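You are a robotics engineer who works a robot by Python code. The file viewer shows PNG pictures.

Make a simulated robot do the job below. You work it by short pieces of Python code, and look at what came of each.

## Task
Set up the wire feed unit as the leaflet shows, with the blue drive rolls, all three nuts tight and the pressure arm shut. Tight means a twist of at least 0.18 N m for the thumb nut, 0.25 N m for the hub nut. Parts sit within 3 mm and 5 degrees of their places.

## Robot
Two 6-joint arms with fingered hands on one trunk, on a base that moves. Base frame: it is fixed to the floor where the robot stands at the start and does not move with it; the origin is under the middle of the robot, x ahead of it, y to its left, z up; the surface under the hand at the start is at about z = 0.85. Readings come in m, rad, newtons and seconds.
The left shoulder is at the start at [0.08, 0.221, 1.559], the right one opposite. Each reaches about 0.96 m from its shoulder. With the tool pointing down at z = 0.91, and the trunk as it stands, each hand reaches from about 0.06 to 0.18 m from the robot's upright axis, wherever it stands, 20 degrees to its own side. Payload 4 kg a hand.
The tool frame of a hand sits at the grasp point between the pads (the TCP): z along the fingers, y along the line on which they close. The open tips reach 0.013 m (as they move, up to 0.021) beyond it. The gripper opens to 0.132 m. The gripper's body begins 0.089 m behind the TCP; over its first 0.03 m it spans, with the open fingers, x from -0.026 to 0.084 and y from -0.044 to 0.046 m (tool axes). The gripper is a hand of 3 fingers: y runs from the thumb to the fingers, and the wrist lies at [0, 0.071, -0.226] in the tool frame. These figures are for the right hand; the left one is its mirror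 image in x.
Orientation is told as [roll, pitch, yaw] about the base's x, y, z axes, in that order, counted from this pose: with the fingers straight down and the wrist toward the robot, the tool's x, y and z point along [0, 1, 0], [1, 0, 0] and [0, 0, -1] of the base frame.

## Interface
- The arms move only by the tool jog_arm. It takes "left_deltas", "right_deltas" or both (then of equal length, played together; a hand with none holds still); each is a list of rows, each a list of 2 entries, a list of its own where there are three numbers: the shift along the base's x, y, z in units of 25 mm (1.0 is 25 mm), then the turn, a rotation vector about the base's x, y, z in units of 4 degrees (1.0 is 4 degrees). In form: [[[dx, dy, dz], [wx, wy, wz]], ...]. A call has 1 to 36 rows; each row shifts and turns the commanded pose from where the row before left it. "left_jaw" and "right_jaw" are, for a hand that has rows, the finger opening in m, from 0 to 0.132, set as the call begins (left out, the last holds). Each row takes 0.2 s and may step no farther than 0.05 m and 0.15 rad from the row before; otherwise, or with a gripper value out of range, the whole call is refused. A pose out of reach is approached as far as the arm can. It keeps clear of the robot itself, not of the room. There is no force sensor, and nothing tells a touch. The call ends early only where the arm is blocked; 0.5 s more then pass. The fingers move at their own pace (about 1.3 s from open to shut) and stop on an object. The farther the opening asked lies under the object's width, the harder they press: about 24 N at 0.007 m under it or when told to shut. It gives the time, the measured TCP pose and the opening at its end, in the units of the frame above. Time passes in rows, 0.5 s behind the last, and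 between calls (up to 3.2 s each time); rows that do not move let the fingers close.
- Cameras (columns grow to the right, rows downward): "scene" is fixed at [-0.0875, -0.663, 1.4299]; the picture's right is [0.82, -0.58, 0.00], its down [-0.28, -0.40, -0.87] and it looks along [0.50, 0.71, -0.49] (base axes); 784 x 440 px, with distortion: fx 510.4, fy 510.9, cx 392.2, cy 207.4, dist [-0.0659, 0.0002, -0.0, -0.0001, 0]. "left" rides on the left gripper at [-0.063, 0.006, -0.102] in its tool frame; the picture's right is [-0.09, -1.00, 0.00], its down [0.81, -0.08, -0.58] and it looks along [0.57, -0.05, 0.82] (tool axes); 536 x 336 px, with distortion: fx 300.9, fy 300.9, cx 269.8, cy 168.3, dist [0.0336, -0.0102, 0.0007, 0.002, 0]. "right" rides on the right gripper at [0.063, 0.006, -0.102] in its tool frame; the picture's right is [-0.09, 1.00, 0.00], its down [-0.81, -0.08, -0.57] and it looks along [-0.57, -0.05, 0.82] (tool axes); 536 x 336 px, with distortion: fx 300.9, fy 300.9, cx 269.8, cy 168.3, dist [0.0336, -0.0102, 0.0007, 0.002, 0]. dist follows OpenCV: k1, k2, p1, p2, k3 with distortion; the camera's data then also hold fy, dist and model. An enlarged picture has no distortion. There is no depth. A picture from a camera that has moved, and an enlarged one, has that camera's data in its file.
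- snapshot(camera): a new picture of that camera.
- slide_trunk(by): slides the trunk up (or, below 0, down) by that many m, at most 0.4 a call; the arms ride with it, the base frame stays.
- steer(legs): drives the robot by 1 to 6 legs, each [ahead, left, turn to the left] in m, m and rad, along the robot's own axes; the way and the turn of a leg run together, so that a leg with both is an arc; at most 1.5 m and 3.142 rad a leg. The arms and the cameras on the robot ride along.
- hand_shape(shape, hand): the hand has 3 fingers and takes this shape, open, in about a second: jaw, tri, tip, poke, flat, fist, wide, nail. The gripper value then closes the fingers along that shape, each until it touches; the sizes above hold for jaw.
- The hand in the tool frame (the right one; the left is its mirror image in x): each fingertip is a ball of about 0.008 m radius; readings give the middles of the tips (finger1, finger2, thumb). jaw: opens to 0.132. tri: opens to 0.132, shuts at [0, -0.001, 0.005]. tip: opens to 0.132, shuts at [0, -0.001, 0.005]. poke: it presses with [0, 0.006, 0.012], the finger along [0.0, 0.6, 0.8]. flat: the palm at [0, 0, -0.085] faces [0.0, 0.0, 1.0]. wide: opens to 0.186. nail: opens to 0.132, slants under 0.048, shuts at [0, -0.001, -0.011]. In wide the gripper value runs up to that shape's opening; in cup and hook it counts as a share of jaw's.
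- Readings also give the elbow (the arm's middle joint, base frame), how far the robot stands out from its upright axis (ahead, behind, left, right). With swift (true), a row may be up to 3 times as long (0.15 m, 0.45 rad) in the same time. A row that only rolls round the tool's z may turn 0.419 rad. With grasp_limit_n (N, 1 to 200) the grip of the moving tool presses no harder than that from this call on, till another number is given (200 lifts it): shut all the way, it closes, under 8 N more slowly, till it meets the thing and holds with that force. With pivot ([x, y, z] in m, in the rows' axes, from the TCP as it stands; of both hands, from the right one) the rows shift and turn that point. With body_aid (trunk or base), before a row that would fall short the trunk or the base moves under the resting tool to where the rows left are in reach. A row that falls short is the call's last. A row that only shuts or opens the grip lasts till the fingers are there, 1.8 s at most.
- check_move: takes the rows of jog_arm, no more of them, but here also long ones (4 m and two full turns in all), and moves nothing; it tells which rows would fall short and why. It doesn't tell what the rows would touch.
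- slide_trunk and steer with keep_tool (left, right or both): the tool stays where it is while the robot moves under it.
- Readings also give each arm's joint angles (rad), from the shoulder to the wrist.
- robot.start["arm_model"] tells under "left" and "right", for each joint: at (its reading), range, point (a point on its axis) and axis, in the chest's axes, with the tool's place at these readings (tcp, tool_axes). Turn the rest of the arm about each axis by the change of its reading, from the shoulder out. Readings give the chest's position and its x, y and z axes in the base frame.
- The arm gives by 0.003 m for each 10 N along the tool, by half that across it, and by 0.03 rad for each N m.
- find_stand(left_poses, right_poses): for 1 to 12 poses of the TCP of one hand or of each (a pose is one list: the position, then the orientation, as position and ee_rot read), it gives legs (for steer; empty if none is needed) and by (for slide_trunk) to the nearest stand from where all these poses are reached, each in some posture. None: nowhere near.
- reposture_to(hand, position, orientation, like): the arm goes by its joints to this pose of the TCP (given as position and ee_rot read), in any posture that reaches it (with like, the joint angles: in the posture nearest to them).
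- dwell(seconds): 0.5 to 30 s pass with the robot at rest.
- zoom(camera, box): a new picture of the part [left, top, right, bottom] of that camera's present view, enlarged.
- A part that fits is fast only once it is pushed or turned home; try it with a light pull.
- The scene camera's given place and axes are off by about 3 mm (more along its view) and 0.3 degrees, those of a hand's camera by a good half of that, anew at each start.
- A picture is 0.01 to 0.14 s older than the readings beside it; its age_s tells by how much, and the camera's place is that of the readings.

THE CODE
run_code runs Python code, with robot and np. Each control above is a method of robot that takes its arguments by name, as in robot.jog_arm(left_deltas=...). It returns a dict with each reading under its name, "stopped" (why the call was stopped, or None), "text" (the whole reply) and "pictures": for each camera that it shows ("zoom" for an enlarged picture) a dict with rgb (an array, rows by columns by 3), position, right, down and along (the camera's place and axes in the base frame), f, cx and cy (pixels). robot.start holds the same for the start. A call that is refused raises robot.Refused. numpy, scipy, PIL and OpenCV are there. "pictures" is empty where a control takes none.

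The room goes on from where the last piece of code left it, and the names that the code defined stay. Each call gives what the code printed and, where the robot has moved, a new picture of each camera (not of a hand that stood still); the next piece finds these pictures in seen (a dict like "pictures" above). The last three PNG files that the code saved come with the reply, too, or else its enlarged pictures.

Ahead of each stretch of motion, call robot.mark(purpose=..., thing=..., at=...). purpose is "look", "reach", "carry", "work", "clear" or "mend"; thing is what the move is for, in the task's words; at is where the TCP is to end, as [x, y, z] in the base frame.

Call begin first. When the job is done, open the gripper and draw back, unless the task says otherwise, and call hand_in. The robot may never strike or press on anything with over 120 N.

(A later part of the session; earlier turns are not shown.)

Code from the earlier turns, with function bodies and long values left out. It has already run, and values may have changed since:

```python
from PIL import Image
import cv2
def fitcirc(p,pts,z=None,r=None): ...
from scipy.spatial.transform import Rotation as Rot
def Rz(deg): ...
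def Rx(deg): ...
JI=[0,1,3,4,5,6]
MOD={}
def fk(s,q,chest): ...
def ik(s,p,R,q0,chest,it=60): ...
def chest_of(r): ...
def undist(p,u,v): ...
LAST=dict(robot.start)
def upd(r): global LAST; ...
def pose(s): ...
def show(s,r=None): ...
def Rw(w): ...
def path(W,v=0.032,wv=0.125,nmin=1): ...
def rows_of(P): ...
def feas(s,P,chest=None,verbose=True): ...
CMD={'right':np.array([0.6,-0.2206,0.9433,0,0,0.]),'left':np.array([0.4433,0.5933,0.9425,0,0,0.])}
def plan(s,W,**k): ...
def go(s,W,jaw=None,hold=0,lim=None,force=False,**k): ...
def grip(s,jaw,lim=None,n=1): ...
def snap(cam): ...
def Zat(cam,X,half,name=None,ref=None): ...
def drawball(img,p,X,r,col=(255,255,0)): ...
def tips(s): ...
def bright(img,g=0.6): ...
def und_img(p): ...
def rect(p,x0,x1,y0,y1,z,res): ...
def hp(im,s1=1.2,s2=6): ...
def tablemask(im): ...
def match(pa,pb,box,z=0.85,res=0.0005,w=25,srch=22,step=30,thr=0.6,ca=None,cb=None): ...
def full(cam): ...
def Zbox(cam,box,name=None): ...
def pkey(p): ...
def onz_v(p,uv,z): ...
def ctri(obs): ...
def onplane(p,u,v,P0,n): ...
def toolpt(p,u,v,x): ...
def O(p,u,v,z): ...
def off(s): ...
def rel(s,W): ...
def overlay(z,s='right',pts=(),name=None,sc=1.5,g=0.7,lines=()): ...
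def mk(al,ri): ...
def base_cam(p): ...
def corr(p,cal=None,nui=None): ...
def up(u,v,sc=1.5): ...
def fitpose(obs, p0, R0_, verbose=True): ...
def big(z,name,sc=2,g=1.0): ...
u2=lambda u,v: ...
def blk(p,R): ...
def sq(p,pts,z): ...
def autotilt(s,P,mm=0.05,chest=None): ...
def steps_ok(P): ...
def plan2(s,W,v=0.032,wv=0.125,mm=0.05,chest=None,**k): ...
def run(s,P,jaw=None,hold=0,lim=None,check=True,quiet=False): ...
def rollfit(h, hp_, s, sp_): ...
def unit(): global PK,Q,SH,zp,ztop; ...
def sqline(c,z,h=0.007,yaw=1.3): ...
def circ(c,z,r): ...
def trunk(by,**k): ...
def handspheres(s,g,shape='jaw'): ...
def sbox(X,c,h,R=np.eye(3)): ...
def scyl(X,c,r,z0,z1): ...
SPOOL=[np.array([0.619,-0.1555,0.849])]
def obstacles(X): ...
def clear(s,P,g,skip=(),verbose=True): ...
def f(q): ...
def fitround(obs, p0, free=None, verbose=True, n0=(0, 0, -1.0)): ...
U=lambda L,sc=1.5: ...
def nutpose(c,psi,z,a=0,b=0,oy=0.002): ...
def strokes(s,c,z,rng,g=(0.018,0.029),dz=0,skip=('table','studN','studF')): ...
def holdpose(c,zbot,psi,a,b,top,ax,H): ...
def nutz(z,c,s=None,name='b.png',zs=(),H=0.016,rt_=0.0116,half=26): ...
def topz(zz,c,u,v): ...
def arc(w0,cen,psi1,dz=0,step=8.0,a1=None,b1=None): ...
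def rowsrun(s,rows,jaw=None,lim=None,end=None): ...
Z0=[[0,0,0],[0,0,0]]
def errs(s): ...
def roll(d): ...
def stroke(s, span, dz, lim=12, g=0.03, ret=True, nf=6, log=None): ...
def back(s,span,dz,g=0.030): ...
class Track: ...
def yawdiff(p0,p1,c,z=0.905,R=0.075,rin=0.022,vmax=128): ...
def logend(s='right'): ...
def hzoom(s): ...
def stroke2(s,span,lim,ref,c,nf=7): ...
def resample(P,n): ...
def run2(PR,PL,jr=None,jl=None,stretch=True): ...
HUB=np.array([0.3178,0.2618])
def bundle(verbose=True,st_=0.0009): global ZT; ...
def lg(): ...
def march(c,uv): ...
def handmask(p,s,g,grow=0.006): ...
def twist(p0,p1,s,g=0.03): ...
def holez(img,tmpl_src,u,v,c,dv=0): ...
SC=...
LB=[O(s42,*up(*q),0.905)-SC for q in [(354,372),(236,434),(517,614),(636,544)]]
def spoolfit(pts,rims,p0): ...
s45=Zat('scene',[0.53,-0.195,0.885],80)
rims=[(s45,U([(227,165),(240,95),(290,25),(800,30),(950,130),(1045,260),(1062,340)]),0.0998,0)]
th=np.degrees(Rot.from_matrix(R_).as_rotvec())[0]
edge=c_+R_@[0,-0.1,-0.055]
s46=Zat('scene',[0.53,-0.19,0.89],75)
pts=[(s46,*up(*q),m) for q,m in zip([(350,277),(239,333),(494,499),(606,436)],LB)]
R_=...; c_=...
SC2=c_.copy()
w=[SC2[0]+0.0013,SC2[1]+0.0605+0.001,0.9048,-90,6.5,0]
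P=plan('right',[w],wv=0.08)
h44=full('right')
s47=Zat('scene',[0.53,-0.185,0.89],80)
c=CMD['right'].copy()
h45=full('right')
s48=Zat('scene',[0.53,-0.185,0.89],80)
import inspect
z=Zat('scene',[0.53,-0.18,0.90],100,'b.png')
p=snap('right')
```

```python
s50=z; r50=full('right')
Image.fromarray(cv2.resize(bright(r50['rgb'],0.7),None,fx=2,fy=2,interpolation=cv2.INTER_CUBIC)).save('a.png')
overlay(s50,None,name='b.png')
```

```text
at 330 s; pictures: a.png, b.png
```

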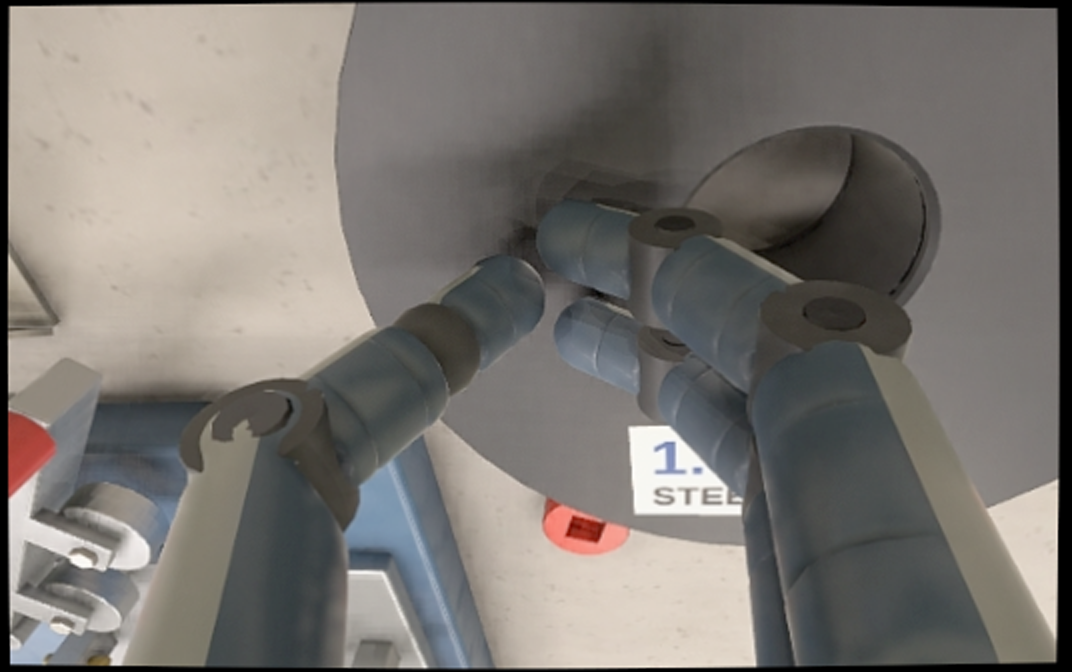

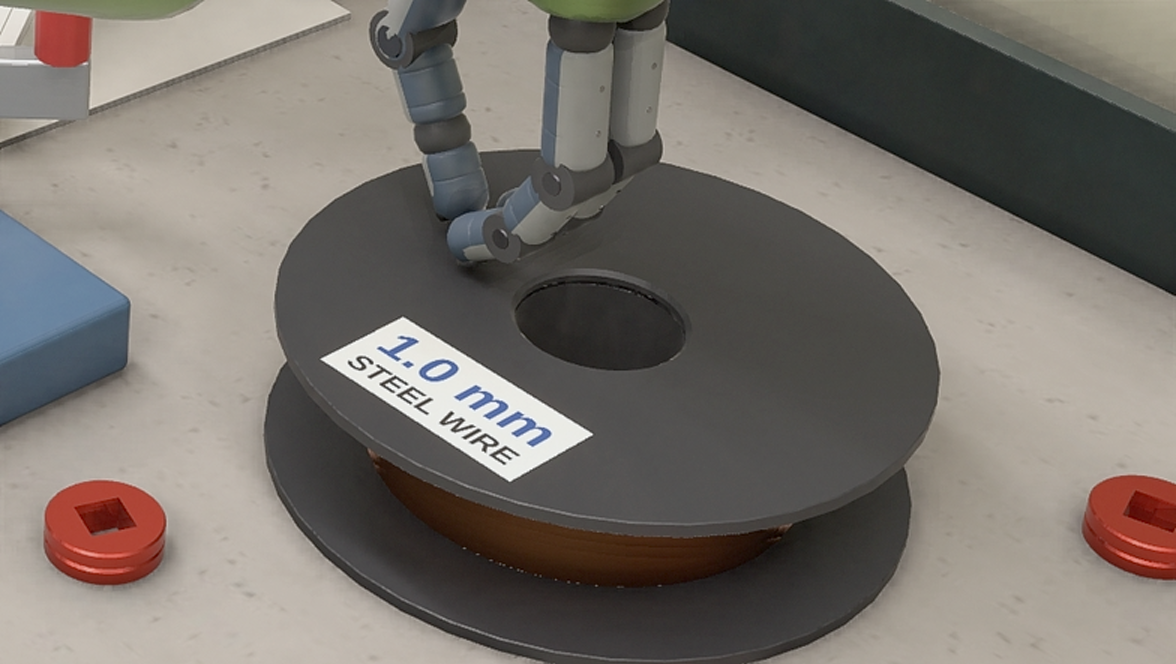

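```python
pts=[(s50,*up(u,v),m) for (u,v),m in zip([(403,317),(321,362),(511,481),(593,435)],LB)]
pts+=[(r50,*u2(628,426),LB[0]),(r50,*u2(634,514),LB[1])]
rims=[(r50,U([(354,10),(340,70),(336,150),(345,240),(372,322),(445,425),(545,494),(650,532),(740,543),(1000,503),(1056,480)],2),0.1,0),
      (s50,U([(276,290),(300,228),(380,175),(500,150),(700,172),(850,245),(925,325),(940,375)]),0.1,0)]
c,R=spoolfit(pts,rims,np.array([0.53,-0.182,0.905]))
print(fitcirc(corr(r50),rims[0][1],0.905),fitcirc(corr(s50),rims[1][1],0.905))
print(fitcirc(corr(r50),U([(688,200),(740,155),(800,130),(850,127),(900,145),(935,190),(940,230),(925,280)],2),0.905))
# bottom flange and coil
print('bottom flange',fitcirc(corr(s50),U([(266,430),(300,515),(400,595),(550,650),(700,658),(830,622),(900,560)]),0.854))
print('coil foot',fitcirc(corr(s50),U([(380,470),(420,515),(480,555),(560,580),(640,586),(720,574),(775,542)]),0.854))
for X in [(600,520),(600,531)]: print(up(*X))
ch=chest_of(LAST)
for nm,cen,zt in (('pick',c[:2],0.905),('lift',c[:2],1.04),('mid',(0.40,0.04),1.04),('over',HUB[:2],1.04),('seat',HUB[:2],0.943)):
    for s,sg,As in (('right',-1,(20,30,40,50)),('left',1,(-35,-45,-55))):
        out=[]
        for a in As:
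            w=np.array([cen[0],cen[1]+sg*0.078,zt-0.002,-90,a,0])
            q=np.array(LAST[s+'_joint angles'])
            for t in np.linspace(0,1,12):
                ww=CMD[s]*(1-t)+w*t;q,e,m=ik(s,ww[:3],Rw(ww),q,ch)
            out.append((a,round(m,2) if e<1e-3 else -9,q[JI].round(2).tolist()))
        print(nm,s,out)
print(MOD['right']['rng'][JI],MOD['left']['rng'][JI])
```

```text
top [ 0.5295 -0.1831  0.9044] rot [ 0.12 -0.32  0.05] bottom centre [ 0.5298 -0.183   0.8494] lowest 0.8488 rms 0.44
(array([ 0.5316, -0.1833,  0.0995]), np.float64(0.0008207891465547845)) (array([ 0.5298, -0.1831,  0.0995]), np.float64(0.001136763689268988))
(array([ 0.5308, -0.1835,  0.027 ]), np.float64(0.00041382381328457923))
bottom flange (array([ 0.5326, -0.182 ,  0.1002]), np.float64(0.00031777311455026547))
coil foot (array([ 0.5318, -0.1829,  0.0669]), np.float64(0.0006153721154760622))
(399.8333333333333, 346.5)
(399.8333333333333, 353.8333333333333)
pick right [(20, np.float64(0.26), [0.39, 0.36, 0.93, 0.95, -1.75, 1.13]), (30, np.float64(0.22), [0.44, 0.48, 0.65, 1.05, -1.79, 0.99]), (40, -9, [0.49, 0.62, 0.31, 1.12, -1.84, 0.82]), (50, -9, [0.52, 0.52, 0.47, 1.23, -2.02, 0.9])]
pick left [(-35, np.float64(0.59), [-0.51, 0.43, 0.94, -0.08, -1.41, -1.04]), (-45, np.float64(0.7), [-0.45, 0.38, 0.97, 0.08, -1.31, -1.14]), (-55, np.float64(0.8), [-0.38, 0.36, 0.93, 0.26, -1.2, -1.27])]
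lift right [(20, np.float64(0.02), [0.39, 0.29, 1.44, 1.07, -1.98, 1.51]), (30, np.float64(0.0), [0.44, 0.32, 1.31, 1.21, -2.01, 1.47]), (40, np.float64(-0.03), [0.49, 0.37, 1.14, 1.34, -2.04, 1.42]), (50, np.float64(-0.07), [0.52, 0.43, 0.93, 1.46, -2.08, 1.34])]
lift left [(-35, np.float64(0.17), [-0.51, 0.38, 1.41, -0.08, -1.83, -1.08]), (-45, np.float64(0.27), [-0.45, 0.33, 1.44, 0.08, -1.73, -1.11]), (-55, np.float64(0.38), [-0.38, 0.29, 1.44, 0.24, -1.62, -1.16])]
mid right [(20, np.float64(0.42), [-0.12, -0.15, 1.95, 1.03, -1.59, 1.84]), (30, np.float64(0.41), [-0.03, -0.16, 1.89, 1.22, -1.6, 1.73]), (40, np.float64(0.38), [0.05, -0.16, 1.79, 1.4, -1.63, 1.62]), (50, np.float64(0.33), [0.11, -0.15, 1.67, 1.57, -1.68, 1.53])]
mid left [(-35, np.float64(0.08), [-0.09, -0.13, 2.05, -0.09, -1.93, -1.51]), (-45, np.float64(0.13), [0.02, -0.14, 2.01, 0.09, -1.87, -1.57]), (-55, np.float64(0.18), [0.13, -0.15, 1.95, 0.27, -1.83, -1.63])]
over right [(20, np.float64(0.69), [-0.83, -0.07, 1.87, 0.74, -1.04, 2.28]), (30, np.float64(0.71), [-0.77, -0.13, 1.86, 0.99, -0.94, 2.06]), (40, np.float64(0.76), [-0.71, -0.18, 1.8, 1.29, -0.89, 1.79]), (50, np.float64(0.85), [-0.66, -0.2, 1.72, 1.61, -0.91, 1.51])]
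over left [(-35, np.float64(0.15), [0.67, -0.18, 2.09, -0.07, -1.86, -2.27]), (-45, np.float64(0.07), [0.76, -0.12, 1.99, 0.07, -1.93, -2.31]), (-55, np.float64(0.01), [0.83, -0.06, 1.87, 0.19, -2.0, -2.34])]
seat right [(20, np.float64(0.98), [-0.83, -0.06, 1.59, 0.89, -0.85, 2.03]), (30, np.float64(1.02), [-0.77, -0.11, 1.55, 1.21, -0.81, 1.73]), (40, np.float64(1.03), [-0.71, -0.13, 1.47, 1.54, -0.84, 1.42]), (50, np.float64(1.03), [-0.66, -0.12, 1.35, 1.83, -0.95, 1.15])]
seat left [(-35, np.float64(0.43), [0.67, -0.2, 1.83, -0.07, -1.58, -2.25]), (-45, np.float64(0.36), [0.76, -0.13, 1.72, 0.06, -1.65, -2.33]), (-55, np.float64(0.29), [0.83, -0.06, 1.58, 0.18, -1.72, -2.4])]
[[-1.8675  1.8675]
 [-1.1519  2.1642]
 [ 0.0349  2.5656]
 [-2.8623  2.8623]
 [-2.0071  2.0071]
 [-3.002   3.002 ]] [[-1.8675  1.8675]
 [-1.1519  2.1642]
 [ 0.0349  2.5656]
 [-2.8623  2.8623]
 [-2.0071  2.0071]
 [-3.002   3.002 ]]
at 330 s; pictures: none, as the robot has not moved
```

```python
SC=np.array([0.5310,-0.1831,0.905]);SPOOL[0]=np.array([SC[0],SC[1],0.85])
def drawhand(z,s,g,name,sc=1.5,names=None):
    c=corr(z);im=bright(z['rgb'],0.7).copy()
    im=cv2.resize(im,None,fx=sc,fy=sc,interpolation=cv2.INTER_CUBIC);c['f']*=sc;c['cx']=(c['cx']+.5)*sc-.5;c['cy']=(c['cy']+.5)*sc-.5
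    S,NM=handspheres(s,g);p,R=pose(s)
    for k,(x,nm) in enumerate(zip(S,NM)):
        if nm in('palm','cam','box','wrist') and names is None: continue
        if k>0 and k<len(S)-1 and NM[k-1]==nm and NM[k+1]==nm: continue
        drawball(im,c,p+R@x[:3],x[3])
    Image.fromarray(im).save(name)
zz=Zat('scene',[0.53,-0.14,0.95],65)
drawhand(zz,'right',0.0,'a.png')
def flangedist(s,w,g,cen):
    S,NM=handspheres(s,g);X=np.array(w[:3])+S[:,:3]@Rw(w).T
    d=scyl(X,cen,0.1,cen[2]-0.004,cen[2])-S[:,3];dc=scyl(X,cen,0.067,cen[2]-0.055,cen[2])-S[:,3];db=scyl(X,cen,0.1,cen[2]-0.055,cen[2]-0.051)-S[:,3]
    th=np.array([n.startswith('th') for n in NM]);fi=np.array([n.startswith('f') for n in NM])
    return d[th].min(),d[fi].min(),dc.min(),db.min(),(X[:,2]-S[:,3]).min()
from scipy.optimize import fsolve
def hook(s,a,rho_tip,yaw=-90,cen=SC):
    sg=1 if s=='right' else -1;e=Rz(yaw)@[1,0,0]*sg
    def wp(x):
        g,h=x;yt=g/2+0.008;t=np.radians(abs(a))
        r0=rho_tip-(yt*np.cos(t)-0.005*np.sin(t))
        return np.array([*(cen[:2]+e[:2]*r0),cen[2]+h,yaw,a,0]),r0
    x=fsolve(lambda x:np.array(flangedist(s,wp(x)[0],x[0],cen)[:2])*1000,[0.03,-0.003])
    return wp(x)[0],x[0],wp(x)[1]
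for s,As in (('right',(30,35,40)),('left',(-45,-50,-55))):
    for a in As:
        for rt in (0.088,0.082):
            w,g,r0=hook(s,a,rt);print(s,a,rt,'w',w[:3],'g',round(g,4),'rho0',round(r0,4),[ (gg,(np.array(flangedist(s,w,gg,SC))*1000).round(0).tolist()) for gg in (0.05,0.08)])
```

```text
right 30 0.088 w [ 0.531  -0.2518  0.9057] g 0.0344 rho0 0.0687 [(0.05, [4.0, 4.0, 4.0, 20.0, 874.0]), (0.08, [11.0, 16.0, 11.0, 14.0, 866.0])]
right 30 0.082 w [ 0.531  -0.2418  0.9035] g 0.0435 rho0 0.0587 [(0.05, [2.0, 2.0, 2.0, 17.0, 871.0]), (0.08, [9.0, 12.0, 9.0, 10.0, 864.0])]
right 35 0.088 w [ 0.531  -0.2571  0.9063] g 0.0251 rho0 0.074 [(0.05, [7.0, 8.0, 7.0, 18.0, 872.0]), (0.08, [16.0, 20.0, 16.0, 13.0, 864.0])]
right 35 0.082 w [ 0.531  -0.25    0.9055] g 0.0278 rho0 0.0669 [(0.05, [6.0, 7.0, 6.0, 17.0, 871.0]), (0.08, [15.0, 17.0, 15.0, 9.0, 863.0])]
right 40 0.088 w [ 0.531  -0.2612  0.9068] g 0.0182 rho0 0.0781 [(0.05, [10.0, 11.0, 10.0, 17.0, 871.0]), (0.08, [20.0, 23.0, 20.0, 11.0, 861.0])]
right 40 0.082 w [ 0.531  -0.2549  0.9065] g 0.0191 rho0 0.0718 [(0.05, [10.0, 9.0, 10.0, 17.0, 871.0]), (0.08, [20.0, 21.0, 20.0, 8.0, 861.0])]
left -45 0.088 w [ 0.531  -0.1036  0.9045] g 0.0179 rho0 0.0795 [(0.05, [12.0, 11.0, 11.0, 13.0, 867.0]), (0.08, [25.0, 22.0, 22.0, 6.0, 856.0])]
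left -45 0.082 w [ 0.531  -0.1103  0.9038] g 0.02 rho0 0.0728 [(0.05, [10.0, 11.0, 11.0, 12.0, 866.0]), (0.08, [22.0, 21.0, 21.0, 2.0, 856.0])]
left -50 0.088 w [ 0.531  -0.1006  0.9051] g 0.013 rho0 0.0825 [(0.05, [14.0, 14.0, 14.0, 12.0, 866.0]), (0.08, [27.0, 26.0, 26.0, 4.0, 855.0])]
left -50 0.082 w [ 0.531  -0.1068  0.9048] g 0.0137 rho0 0.0763 [(0.05, [12.0, 14.0, 14.0, 12.0, 866.0]), (0.08, [24.0, 25.0, 25.0, 0.0, 854.0])]
left -55 0.088 w [ 0.531  -0.0984  0.9053] g 0.0097 rho0 0.0847 [(0.05, [16.0, 16.0, 16.0, 11.0, 865.0]), (0.08, [29.0, 29.0, 29.0, 1.0, 853.0])]
left -55 0.082 w [ 0.531  -0.1044  0.9053] g 0.0099 rho0 0.0787 [(0.05, [15.0, 16.0, 16.0, 11.0, 865.0]), (0.08, [26.0, 29.0, 26.0, -1.0, 853.0])]
at 330 s; pictures: a.png
```

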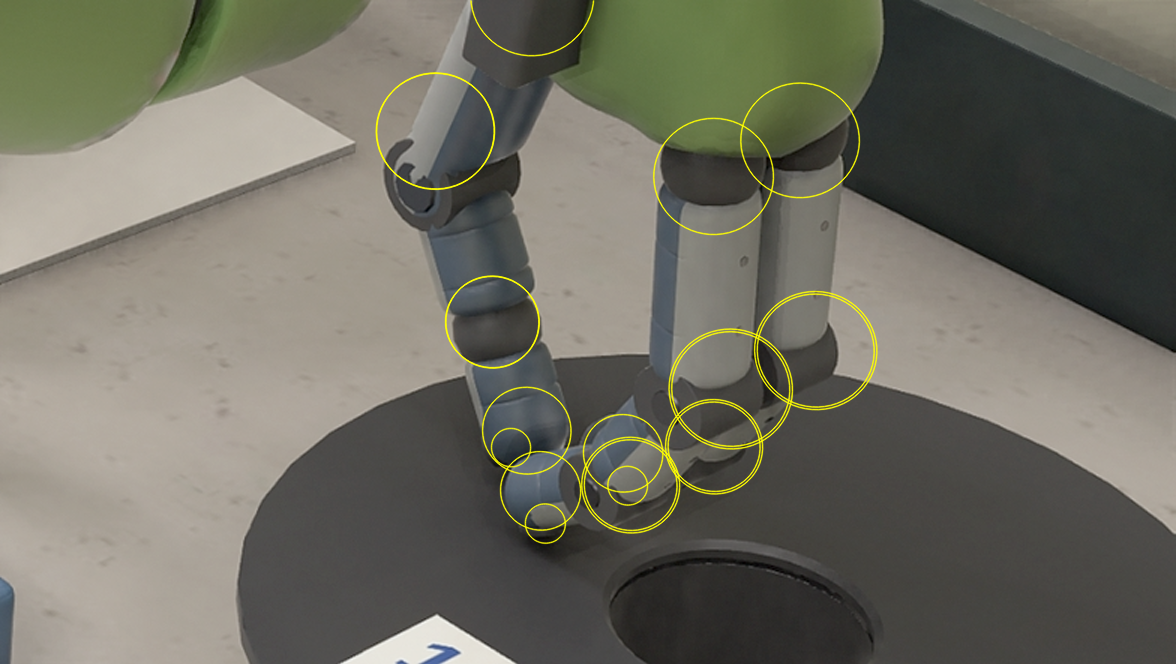

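```python
def qalong(s,P,q=None,chest=None):
    q=np.array(LAST[s+'_joint angles']) if q is None else q;chest=chest or chest_of(LAST);M_=[]
    for w in P:
        q,e,m=ik(s,w[:3],Rw(w),q,chest);M_.append(round(float(m),2) if e<1e-3 else -9)
    return q,M_
for yaw in (-90,-96):
  for ar,al in ((35,-48),):
    WR,gR,_=hook('right',ar,0.085,yaw);WL,gL,_=hook('left',al,0.085,yaw)
    print('yaw',yaw,WR,gR,WL,gL)
    oR=WR-np.r_[SC,0,0,0];oL=WL-np.r_[SC,0,0,0]
    CP=[SC,SC+[0,0,0.03],[0.485,-0.165,1.0],[0.42,-0.07,1.035],[0.35,0.12,1.04],[HUB[0],HUB[1],1.035],[HUB[0],HUB[1],0.943]]
    Pc=path([[*c,0] for c in CP],v=0.03)
    for s,o,W_,g in (('right',oR,WR,gR),('left',oL,WL,gL)):
        q,m=qalong(s,path([CMD[s],W_]));print(s,'q pick',q[JI].round(2))
        q,m=qalong(s,Pc+o,q);print(' ',m)
        clear(s,[W_],0.07,skip=('spool',));clear(s,Pc+o,g,skip=('spool',));clear(s,[Pc[-1]+o],0.07,skip=('spool',))
# spool clearance along the carry
def spoolpts(c):
    a=np.linspace(0,2*np.pi,48);L=[]
    for r in (0.03,0.05,0.07,0.085,0.1): L.append(np.c_[c[0]+r*np.cos(a),c[1]+r*np.sin(a),np.full(48,c[2]-0.055)])
    L.append(np.c_[c[0]+.1*np.cos(a),c[1]+.1*np.sin(a),np.full(48,c[2])]);return np.vstack(L)
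for w in Pc:
    d=obstacles(spoolpts(w[:3]));o=sorted((round(float(v.min())*1000),k) for k,v in d.items() if k not in('spool','table'))[:3];print(w[:3],o)
```

```text
yaw -90 [  0.531   -0.2538   0.9061 -90.      35.       0.    ] 0.02598840467543927 [  0.531   -0.1049   0.9046 -90.     -48.       0.    ] 0.015525221689590432
right q pick [ 0.45  0.56  0.46  1.1  -1.8   0.91]
  [0.21, 0.16, 0.1, 0.05, 0.01, 0.0, 0.02, 0.05, 0.1, 0.16, 0.22, 0.3, 0.39, 0.48, 0.58, 0.63, 0.64, 0.66, 0.69, 0.73, 0.75, 0.79, 0.9, 1.0, 1.04]
 clear: [('table', 17.2, 0, 'f+nail'), ('upstand', 164.7, 0, 'cam'), ('wall', 171.0, 0, 'cam'), ('slab', 172.1, 0, 'thnail'), ('plate', 212.8, 0, 'thnail')]
 clear: [('hub', 17.7, 24, 'thnail'), ('tube', 24.6, 24, 'f+mid'), ('in', 24.8, 24, 'f+mid'), ('table', 29.9, 0, 'f+nail'), ('arm', 31.4, 24, 'f+mid')]
 clear: [('in', 11.2, 0, 'f+mid'), ('tube', 12.4, 0, 'f+mid'), ('hub', 16.1, 0, 'th'), ('arm', 22.6, 0, 'f+mid'), ('slab', 23.2, 0, 'f+nail')]
left q pick [-0.43  0.38  0.96  0.13 -1.28 -1.18]
  [0.72, 0.67, 0.57, 0.47, 0.38, 0.33, 0.28, 0.23, 0.21, 0.19, 0.18, 0.17, 0.15, 0.14, 0.13, 0.11, 0.1, 0.08, 0.07, 0.06, 0.06, 0.11, 0.2, 0.29, 0.33]
 clear: [('table', 9.8, 0, 'thnail'), ('handle', 18.1, 0, 'palm'), ('leaflet', 38.4, 0, 'wrist'), ('arm', 39.9, 0, 'palm'), ('roller2', 66.1, 0, 'cam')]
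 clear: [('handle', 18.1, 0, 'palm'), ('table', 30.0, 0, 'thnail'), ('hub', 31.2, 24, 'f+nail'), ('slab', 36.0, 24, 'thnail'), ('leaflet', 38.4, 0, 'wrist')]
 clear: [('slab', 15.8, 0, 'thnail'), ('hub', 28.7, 0, 'f+nail'), ('table', 47.8, 0, 'thnail'), ('leaflet', 161.9, 0, 'th'), ('tube', 175.7, 0, 'f-nail')]
yaw -96 [  0.5236  -0.2534   0.9061 -96.      35.       0.    ] 0.025988404675439405 [  0.5392  -0.1054   0.9046 -96.     -48.       0.    ] 0.015525221689590444
right q pick [ 0.47  0.41  0.72  1.17 -1.78  1.04]
  [0.23, 0.2, 0.16, 0.11, 0.08, 0.07, 0.09, 0.13, 0.18, 0.24, 0.31, 0.4, 0.5, 0.59, 0.58, 0.57, 0.58, 0.61, 0.65, 0.68, 0.7, 0.75, 0.85, 0.95, 1.0]
 clear: [('table', 17.2, 0, 'f+nail'), ('slab', 170.6, 0, 'thnail'), ('upstand', 177.7, 0, 'cam'), ('wall', 185.7, 0, 'cam'), ('plate', 210.5, 0, 'th')]
 clear: [('hub', 17.7, 24, 'thnail'), ('tube', 23.7, 24, 'f+mid'), ('in', 24.6, 24, 'f+mid'), ('table', 29.9, 0, 'f+nail'), ('slab', 35.9, 24, 'f+nail')]
 clear: [('in', 11.0, 0, 'f+mid'), ('tube', 11.3, 0, 'f+mid'), ('hub', 16.1, 0, 'th'), ('slab', 23.2, 0, 'f+nail'), ('plate', 26.2, 0, 'f+')]
left q pick [-0.41  0.45  0.84  0.14 -1.26 -1.31]
  [0.75, 0.69, 0.59, 0.47, 0.38, 0.32, 0.27, 0.23, 0.2, 0.18, 0.16, 0.15, 0.14, 0.12, 0.11, 0.1, 0.08, 0.07, 0.06, 0.06, 0.06, 0.1, 0.2, 0.28, 0.33]
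 clear: [('table', 9.8, 0, 'thnail'), ('handle', 22.0, 0, 'cam'), ('leaflet', 28.7, 0, 'wrist'), ('arm', 51.2, 0, 'palm'), ('roller2', 69.7, 0, 'cam')]
 clear: [('handle', 22.0, 0, 'cam'), ('leaflet', 28.7, 0, 'wrist'), ('table', 30.0, 0, 'thnail'), ('hub', 31.2, 24, 'f+nail'), ('slab', 36.0, 24, 'thnail')]
 clear: [('slab', 15.8, 0, 'thnail'), ('hub', 28.7, 0, 'f+nail'), ('table', 47.8, 0, 'thnail'), ('leaflet', 151.8, 0, 'th'), ('tube', 174.5, 0, 'f-nail')]
[ 0.531  -0.1831  0.905 ] [(49, 'slab'), (97, 'plate'), (103, 'arm')]
[ 0.531  -0.1831  0.9204] [(49, 'slab'), (97, 'plate'), (103, 'arm')]
[ 0.5283 -0.1823  0.9484] [(48, 'slab'), (93, 'plate'), (101, 'arm')]
[ 0.5111 -0.1766  0.9752] [(51, 'slab'), (83, 'plate'), (93, 'arm')]
[ 0.4896 -0.1675  0.9963] [(62, 'slab'), (76, 'plate'), (84, 'handle')]
[ 0.4725 -0.1544  1.0094] [(71, 'handle'), (73, 'slab'), (74, 'plate')]
[ 0.4554 -0.1325  1.0207] [(53, 'handle'), (72, 'arm'), (76, 'roller2')]
[ 0.4388 -0.1055  1.0293] [(36, 'handle'), (65, 'bracket'), (67, 'arm')]
[ 0.424  -0.0778  1.0343] [(27, 'handle'), (62, 'bracket'), (66, 'arm')]
[ 0.4113 -0.052   1.036 ] [(26, 'handle'), (63, 'bracket'), (64, 'block')]
[ 0.3994 -0.0253  1.0372] [(27, 'handle'), (61, 'block'), (64, 'bracket')]
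[0.3883 0.0024 1.0382] [(28, 'handle'), (62, 'block'), (65, 'bracket')]
[0.3779 0.0307 1.0389] [(29, 'handle'), (63, 'block'), (65, 'studF')]
[0.3682 0.0593 1.0395] [(32, 'handle'), (64, 'block'), (66, 'studF')]
[0.3592 0.0881 1.0399] [(43, 'handle'), (64, 'block'), (66, 'studF')]
[0.3509 0.1168 1.04  ] [(46, 'hub'), (61, 'handle'), (64, 'block')]
[0.3425 0.1492 1.0398] [(18, 'hub'), (64, 'block'), (66, 'studF')]
[0.3337 0.1873 1.0393] [(13, 'hub'), (67, 'bracket'), (67, 'studF')]
[0.3258 0.2236 1.0383] [(13, 'hub'), (69, 'arm'), (74, 'in')]
[0.32   0.251  1.0369] [(18, 'hub'), (73, 'arm'), (77, 'in')]
[0.3178 0.2618 1.035 ] [(27, 'hub'), (77, 'arm'), (80, 'in')]
[0.3178 0.2618 1.0205] [(25, 'hub'), (65, 'arm'), (67, 'in')]
[0.3178 0.2618 0.9877] [(6, 'hub'), (40, 'tube'), (44, 'arm')]
[0.3178 0.2618 0.9574] [(6, 'hub'), (21, 'slab'), (29, 'tube')]
[0.3178 0.2618 0.943 ] [(6, 'hub'), (7, 'slab'), (29, 'plate')]
at 330 s; pictures: none, as the robot has not moved
```

```python
YW=-93
WR,gR,_=hook('right',35,0.085,YW);WL,gL,_=hook('left',-48,0.085,YW)
eR=np.r_[Rz(YW)@[1,0,0],0,0,0];eL=-eR;ez=np.array([0,0,1,0,0,0.])
HR=WR+eR*0.022+ez*0.04;HL=WL+eL*0.022+ez*0.045
PR=plan('right',[[0.531,-0.15,0.945,-90,10,0],[0.529,-0.23,0.96,-92,26,0],HR],v=0.02)
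PL=plan('left',[[0.318,0.46,1.0,-107,-14,0],[0.345,0.27,1.03,-100,-36,0],[0.44,0.04,1.03,-94,-47,0],[0.525,-0.065,0.99,YW,-48,0],HL],v=0.036)
print(WR,gR,WL,gL)
feas('right',PR);feas('left',PL);clear('right',PR[1:],0.07);clear('left',PL,0.06)
DR=path([HR,WR+eR*0.013+ez*0.008,WR],v=0.012);DL=path([HL,WL+eL*0.014+ez*0.008,WL],v=0.012)
for s,D,g in (('right',DR,0.07),('left',DL,0.06)):
    D2=path(D,v=0.003)
    print(s,len(D),(np.min([flangedist(s,w,g,SC) for w in D2],0)*1000).round(1));clear(s,D2,g,skip=('spool',))
```

```text
[  0.5273  -0.2537   0.9061 -93.      35.       0.    ] 0.025988404675439555 [  0.5351  -0.105    0.9046 -93.     -48.       0.    ] 0.015525221689590385
n 10 margins [0.48, 0.45, 0.39, 0.35, 0.3, 0.25, 0.21, 0.17, 0.14, 0.12, 0.11] q_end [ 0.5   0.41  0.    0.84  1.16 -1.9   1.13]
n 23 margins [0.25, 0.26, 0.28, 0.32, 0.36, 0.42, 0.35, 0.27, 0.21, 0.17, 0.15, 0.14, 0.13, 0.14, 0.15, 0.16, 0.18, 0.19, 0.23, 0.29, 0.35, 0.43, 0.51, 0.56] q_end [-0.38  0.34  0.    1.15  0.13 -1.45 -1.26]
 clear: [('spool', 3.3, 0, 'f+nail'), ('table', 57.2, 9, 'f+nail'), ('slab', 94.2, 0, 'th'), ('handle', 102.6, 0, 'thmid'), ('arm', 107.5, 0, 'th')]
 clear: [('spool', 16.1, 23, 'thnail'), ('handle', 25.7, 19, 'th'), ('leaflet', 27.8, 23, 'wrist'), ('hub', 38.2, 10, 'thnail'), ('arm', 50.6, 23, 'thmid')]
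right 7 [ 12.6  14.3  12.6  12.4 866.2]
 clear: [('table', 17.2, 18, 'f+nail'), ('upstand', 171.1, 18, 'cam'), ('slab', 171.4, 18, 'thnail'), ('wall', 178.2, 18, 'cam'), ('plate', 211.7, 18, 'th')]
left 7 [ 11.2  16.5  16.5   8.5 862.5]
 clear: [('table', 13.5, 20, 'thnail'), ('handle', 21.7, 15, 'cam'), ('leaflet', 23.2, 10, 'wrist'), ('arm', 44.7, 17, 'palm'), ('roller2', 66.8, 17, 'cam')]
at 330 s; pictures: none, as the robot has not moved
```

```python
zz=Zat('scene',[0.53,-0.2,1.09],110);drawhand(zz,'right',0.0,'a.png',names=True)
zz=Zat('scene',[0.30,0.5,1.09],70);drawhand(zz,'left',0.03,'b.png',names=True)
q,_=qalong('left',np.vstack([PL,DL]));print(fk('left',q,chest_of(LAST))[2].round(3),fk('left',q,chest_of(LAST))[3].round(2))
print(fk('left',np.array(LAST['left_joint angles']),chest_of(LAST))[2].round(3),fk('left',np.array(LAST['left_joint angles']),chest_of(LAST))[3].round(2))
```

```text
[[0.078 0.22  1.662]
 [0.078 0.22  1.559]
 [0.247 0.145 1.23 ]
 [0.336 0.106 1.166]
 [0.541 0.015 1.108]
 [0.541 0.005 1.039]] [[-0.   -0.    1.  ]
 [-0.41 -0.91 -0.  ]
 [-0.41 -0.91 -0.  ]
 [-0.89  0.39  0.25]
 [-0.37 -0.92  0.13]
 [ 0.01  0.14  0.99]]
[[0.078 0.22  1.662]
 [0.078 0.22  1.559]
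 [0.075 0.216 1.182]
 [0.144 0.304 1.151]
 [0.287 0.487 1.164]
 [0.302 0.529 1.111]] [[-0.   -0.    1.  ]
 [ 0.79 -0.62  0.  ]
 [ 0.79 -0.62  0.  ]
 [-0.61 -0.79 -0.06]
 [ 0.77 -0.59 -0.24]
 [-0.22 -0.61  0.76]]
at 330 s; pictures: a.png, b.png
```

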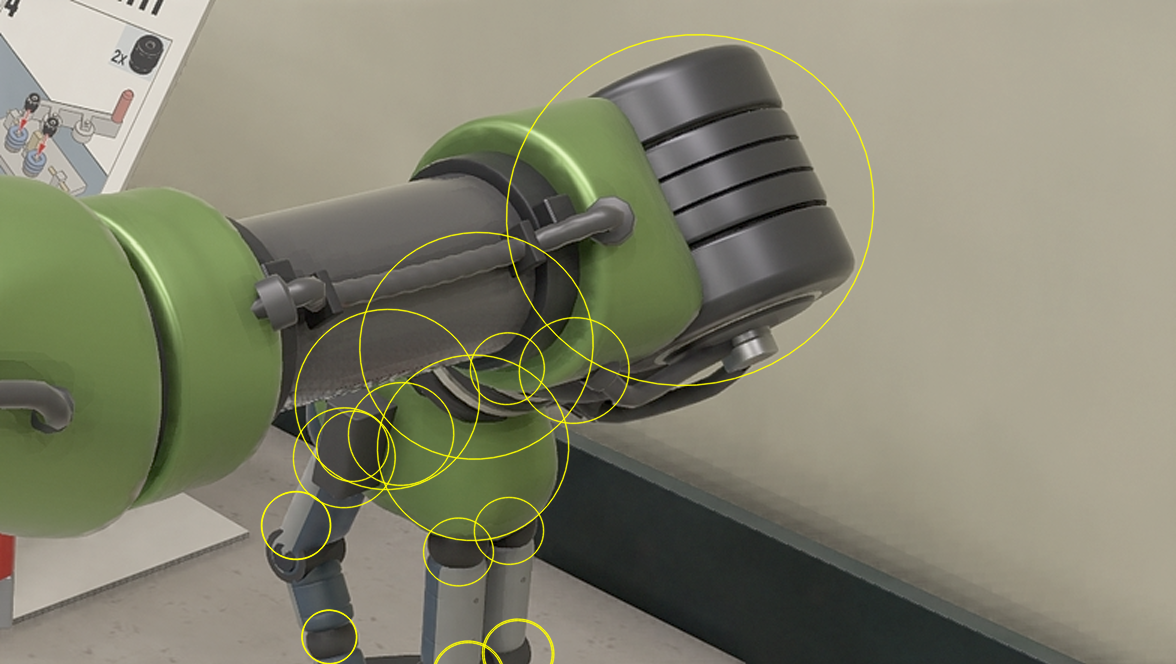

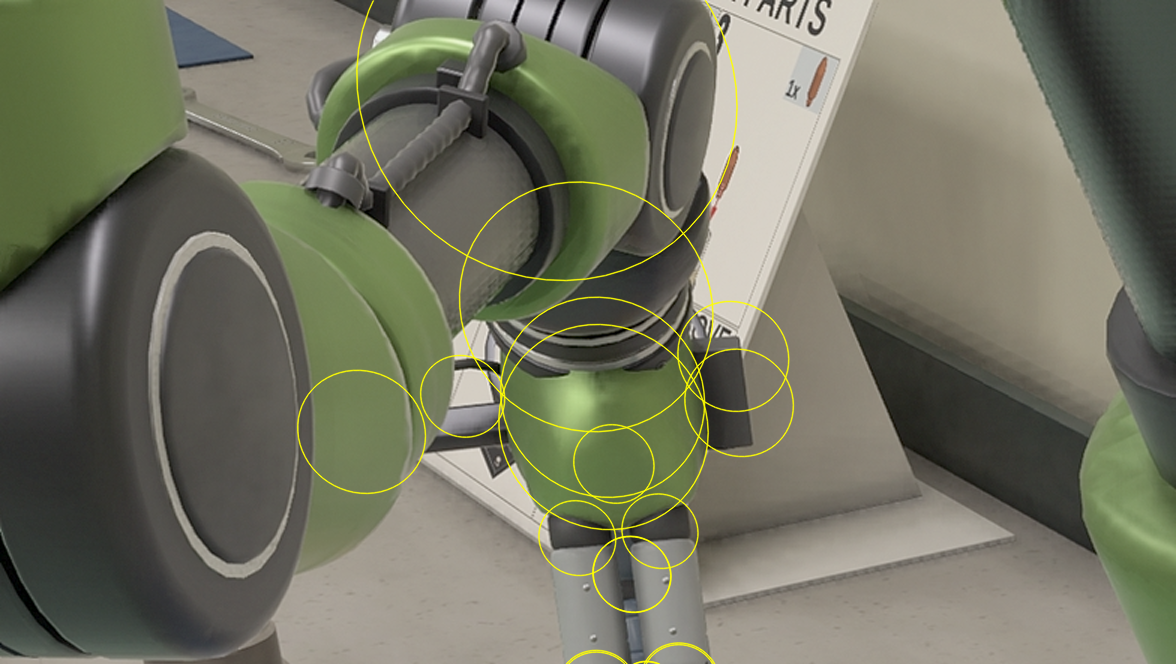

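```python
PR=plan('right',[[0.531,-0.14,0.942,-90,8,0],[0.529,-0.22,0.962,-92,24,0],HR],v=0.017)
feas('right',PR);clear('right',PR[1:],0.07)
robot.mark(purpose='reach',thing='spool',at=[float(x) for x in WR[:3]])
r=run2(PR,PL,jr=0.07,jl=0.06,stretch=False)
s51=Zat('scene',[0.53,-0.16,0.94],150);r51=full('right');l51=full('left')
ring=circ(SC,0.1) if 'circ' in globals() else None
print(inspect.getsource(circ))
overlay(s51,None,name='a.png');overlay(r51,'right',name='b.png',sc=2);overlay(l51,'left',name='c.png',sc=2)
```

```text
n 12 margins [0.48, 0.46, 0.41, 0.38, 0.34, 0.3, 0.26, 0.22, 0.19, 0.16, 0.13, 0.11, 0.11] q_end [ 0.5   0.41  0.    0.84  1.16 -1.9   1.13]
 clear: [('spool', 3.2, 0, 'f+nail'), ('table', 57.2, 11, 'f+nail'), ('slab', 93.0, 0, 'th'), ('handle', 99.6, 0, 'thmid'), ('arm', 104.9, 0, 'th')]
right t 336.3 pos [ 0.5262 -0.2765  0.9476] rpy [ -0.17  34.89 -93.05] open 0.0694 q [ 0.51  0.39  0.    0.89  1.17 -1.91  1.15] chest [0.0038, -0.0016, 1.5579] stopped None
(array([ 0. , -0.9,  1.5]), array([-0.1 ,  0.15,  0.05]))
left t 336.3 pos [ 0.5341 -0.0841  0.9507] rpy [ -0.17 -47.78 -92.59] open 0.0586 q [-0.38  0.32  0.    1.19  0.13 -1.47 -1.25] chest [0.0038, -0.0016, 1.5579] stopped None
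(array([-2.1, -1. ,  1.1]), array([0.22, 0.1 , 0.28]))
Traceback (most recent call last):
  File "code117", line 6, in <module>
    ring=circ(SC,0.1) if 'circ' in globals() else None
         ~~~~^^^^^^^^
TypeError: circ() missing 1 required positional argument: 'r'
at 336 s; pictures: scene, right, left, 620_zoom.png
```

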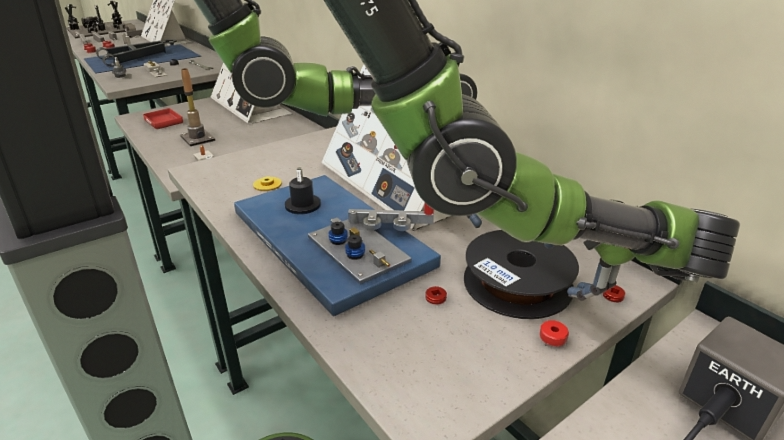

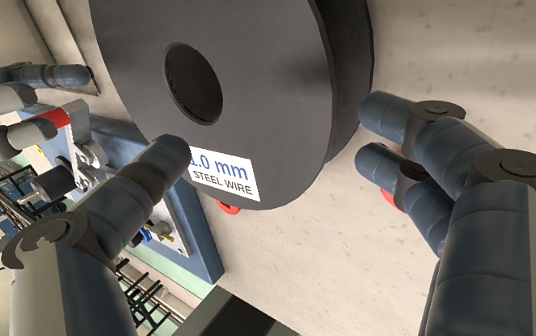

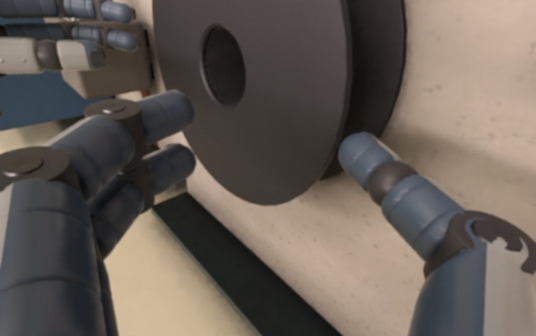

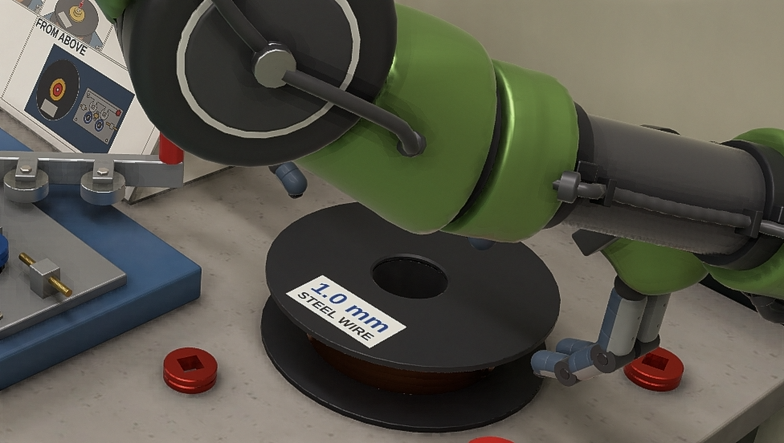

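```python
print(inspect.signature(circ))
def ringpts(c,r,R=np.eye(3),n=72): a=np.linspace(0,2*np.pi,n,endpoint=False);return np.asarray(c)+np.c_[r*np.cos(a),r*np.sin(a),0*a]@R.T
def spoollines(c,R=np.eye(3)): return [ringpts(c,0.1,R),ringpts(c,0.027,R),ringpts(c-R[:,2]*0.051,0.1,R)]
overlay(r51,'right',name='b.png',sc=2,lines=spoollines(SC));overlay(l51,'left',name='c.png',sc=2,lines=spoollines(SC))
print(LAST['right_fingertips'],LAST['left_fingertips'])
```

```text
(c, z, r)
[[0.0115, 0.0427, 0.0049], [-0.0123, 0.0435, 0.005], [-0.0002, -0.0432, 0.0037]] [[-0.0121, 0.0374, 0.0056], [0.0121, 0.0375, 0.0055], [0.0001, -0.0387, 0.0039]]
at 336 s; pictures: b.png, c.png
```

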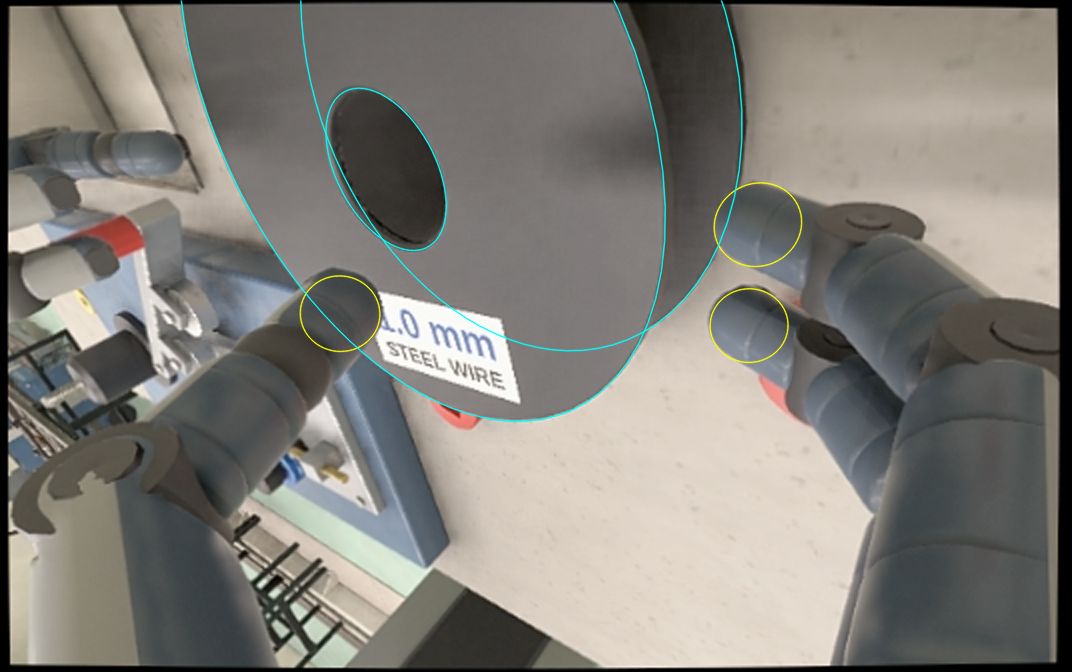

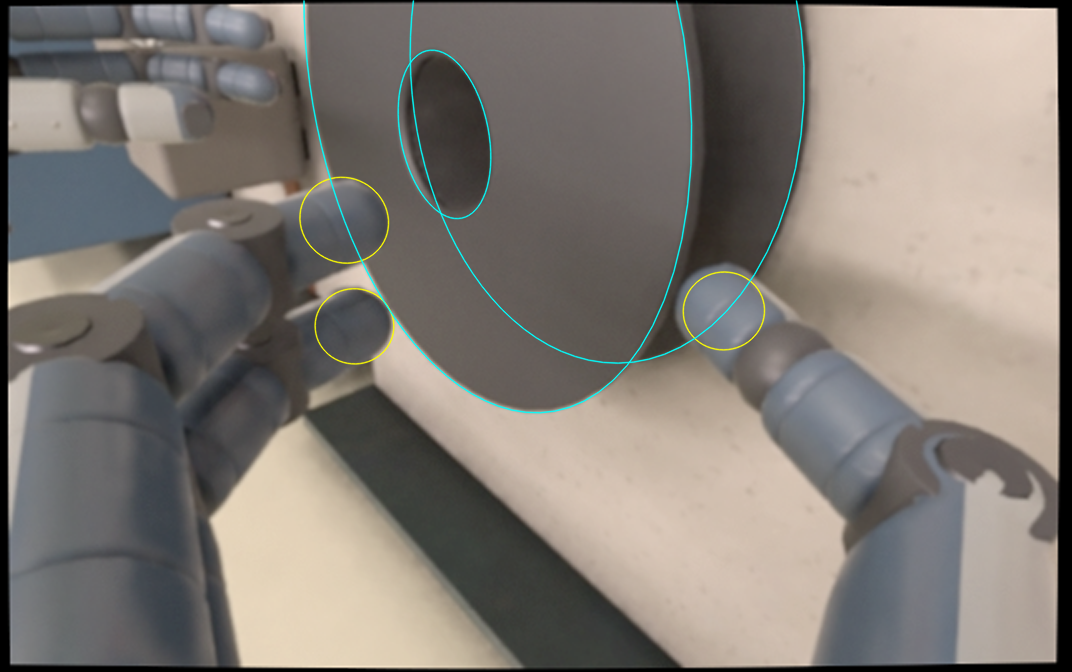

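```python
bR=np.array([0.0005,0.0006,-0.0012,0,0,0]);bL=np.array([0.0019,0.001,-0.001,0,0,0])
DR=plan('right',[WR+eR*0.013+ez*0.008+bR,WR+bR],v=0.013);DL=plan('left',[WL+eL*0.014+ez*0.008+bL,WL+bL],v=0.013)
run2(DR,DL)
def grip2(jr,jl,lim=None,n=1):
    kw=dict(right_deltas=[Z0]*n,left_deltas=[Z0]*n,right_jaw=jr,left_jaw=jl)
    if lim is not None: kw['grasp_limit_n']=lim
    r=upd(robot.jog_arm(**kw))
    for s in ('right','left'): show(s);print('  tips',LAST[s+'_fingertips'],errs(s))
    return r
r52=full('right');l52=full('left')
grip2(0.0,0.0,14)
s53=Zat('scene',[0.53,-0.2,0.90],110);r53=full('right');l53=full('left')
overlay(s53,None,name='a.png',lines=spoollines(SC));overlay(r53,'right',name='b.png',sc=2,lines=spoollines(SC));overlay(l53,'left',name='c.png',sc=2,lines=spoollines(SC))
```

```text
right t 338.0 pos [ 0.5273 -0.255   0.9053] rpy [ -0.17  34.89 -93.05] open 0.0694 q [ 0.47  0.45  0.    0.66  1.14 -1.81  1.  ] chest [0.004, -0.0018, 1.5579] stopped None
(array([-0.5, -1.9,  0.4]), array([-0.1 ,  0.15,  0.05]))
left t 338.0 pos [ 0.5343 -0.1038  0.9054] rpy [ -0.29 -47.78 -92.59] open 0.0586 q [-0.42  0.39  0.    0.95  0.13 -1.29 -1.23] chest [0.004, -0.0018, 1.5579] stopped None
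(array([-2.7,  0.2,  1.8]), array([0.22, 0.18, 0.2 ]))
right t 340.8 pos [ 0.527  -0.2532  0.9059] rpy [ -0.23  36.15 -93.05] open 0.0188 q [ 0.47  0.47  0.    0.63  1.15 -1.81  0.99] chest [0.004, -0.002, 1.5579] stopped None
  tips [[0.0121, 0.0153, 0.0055], [-0.0118, 0.0155, 0.004], [0.0005, -0.0145, 0.0019]] (array([-0.8, -0.1,  1. ]), array([1.16, 0.13, 0.08]))
left t 340.8 pos [ 0.5347 -0.104   0.9057] rpy [ -0.23 -48.7  -92.53] open 0.0117 q [-0.41  0.39  0.    0.95  0.15 -1.28 -1.24] chest [0.004, -0.002, 1.5579] stopped None
  tips [[-0.0124, 0.0137, 0.0045], [0.0121, 0.0131, 0.0052], [-0.0003, -0.014, 0.0042]] (array([-2.3,  0. ,  2.1]), array([-0.69,  0.19,  0.3 ]))
at 341 s; pictures: scene, right, left, a.png, b.png, c.png
```

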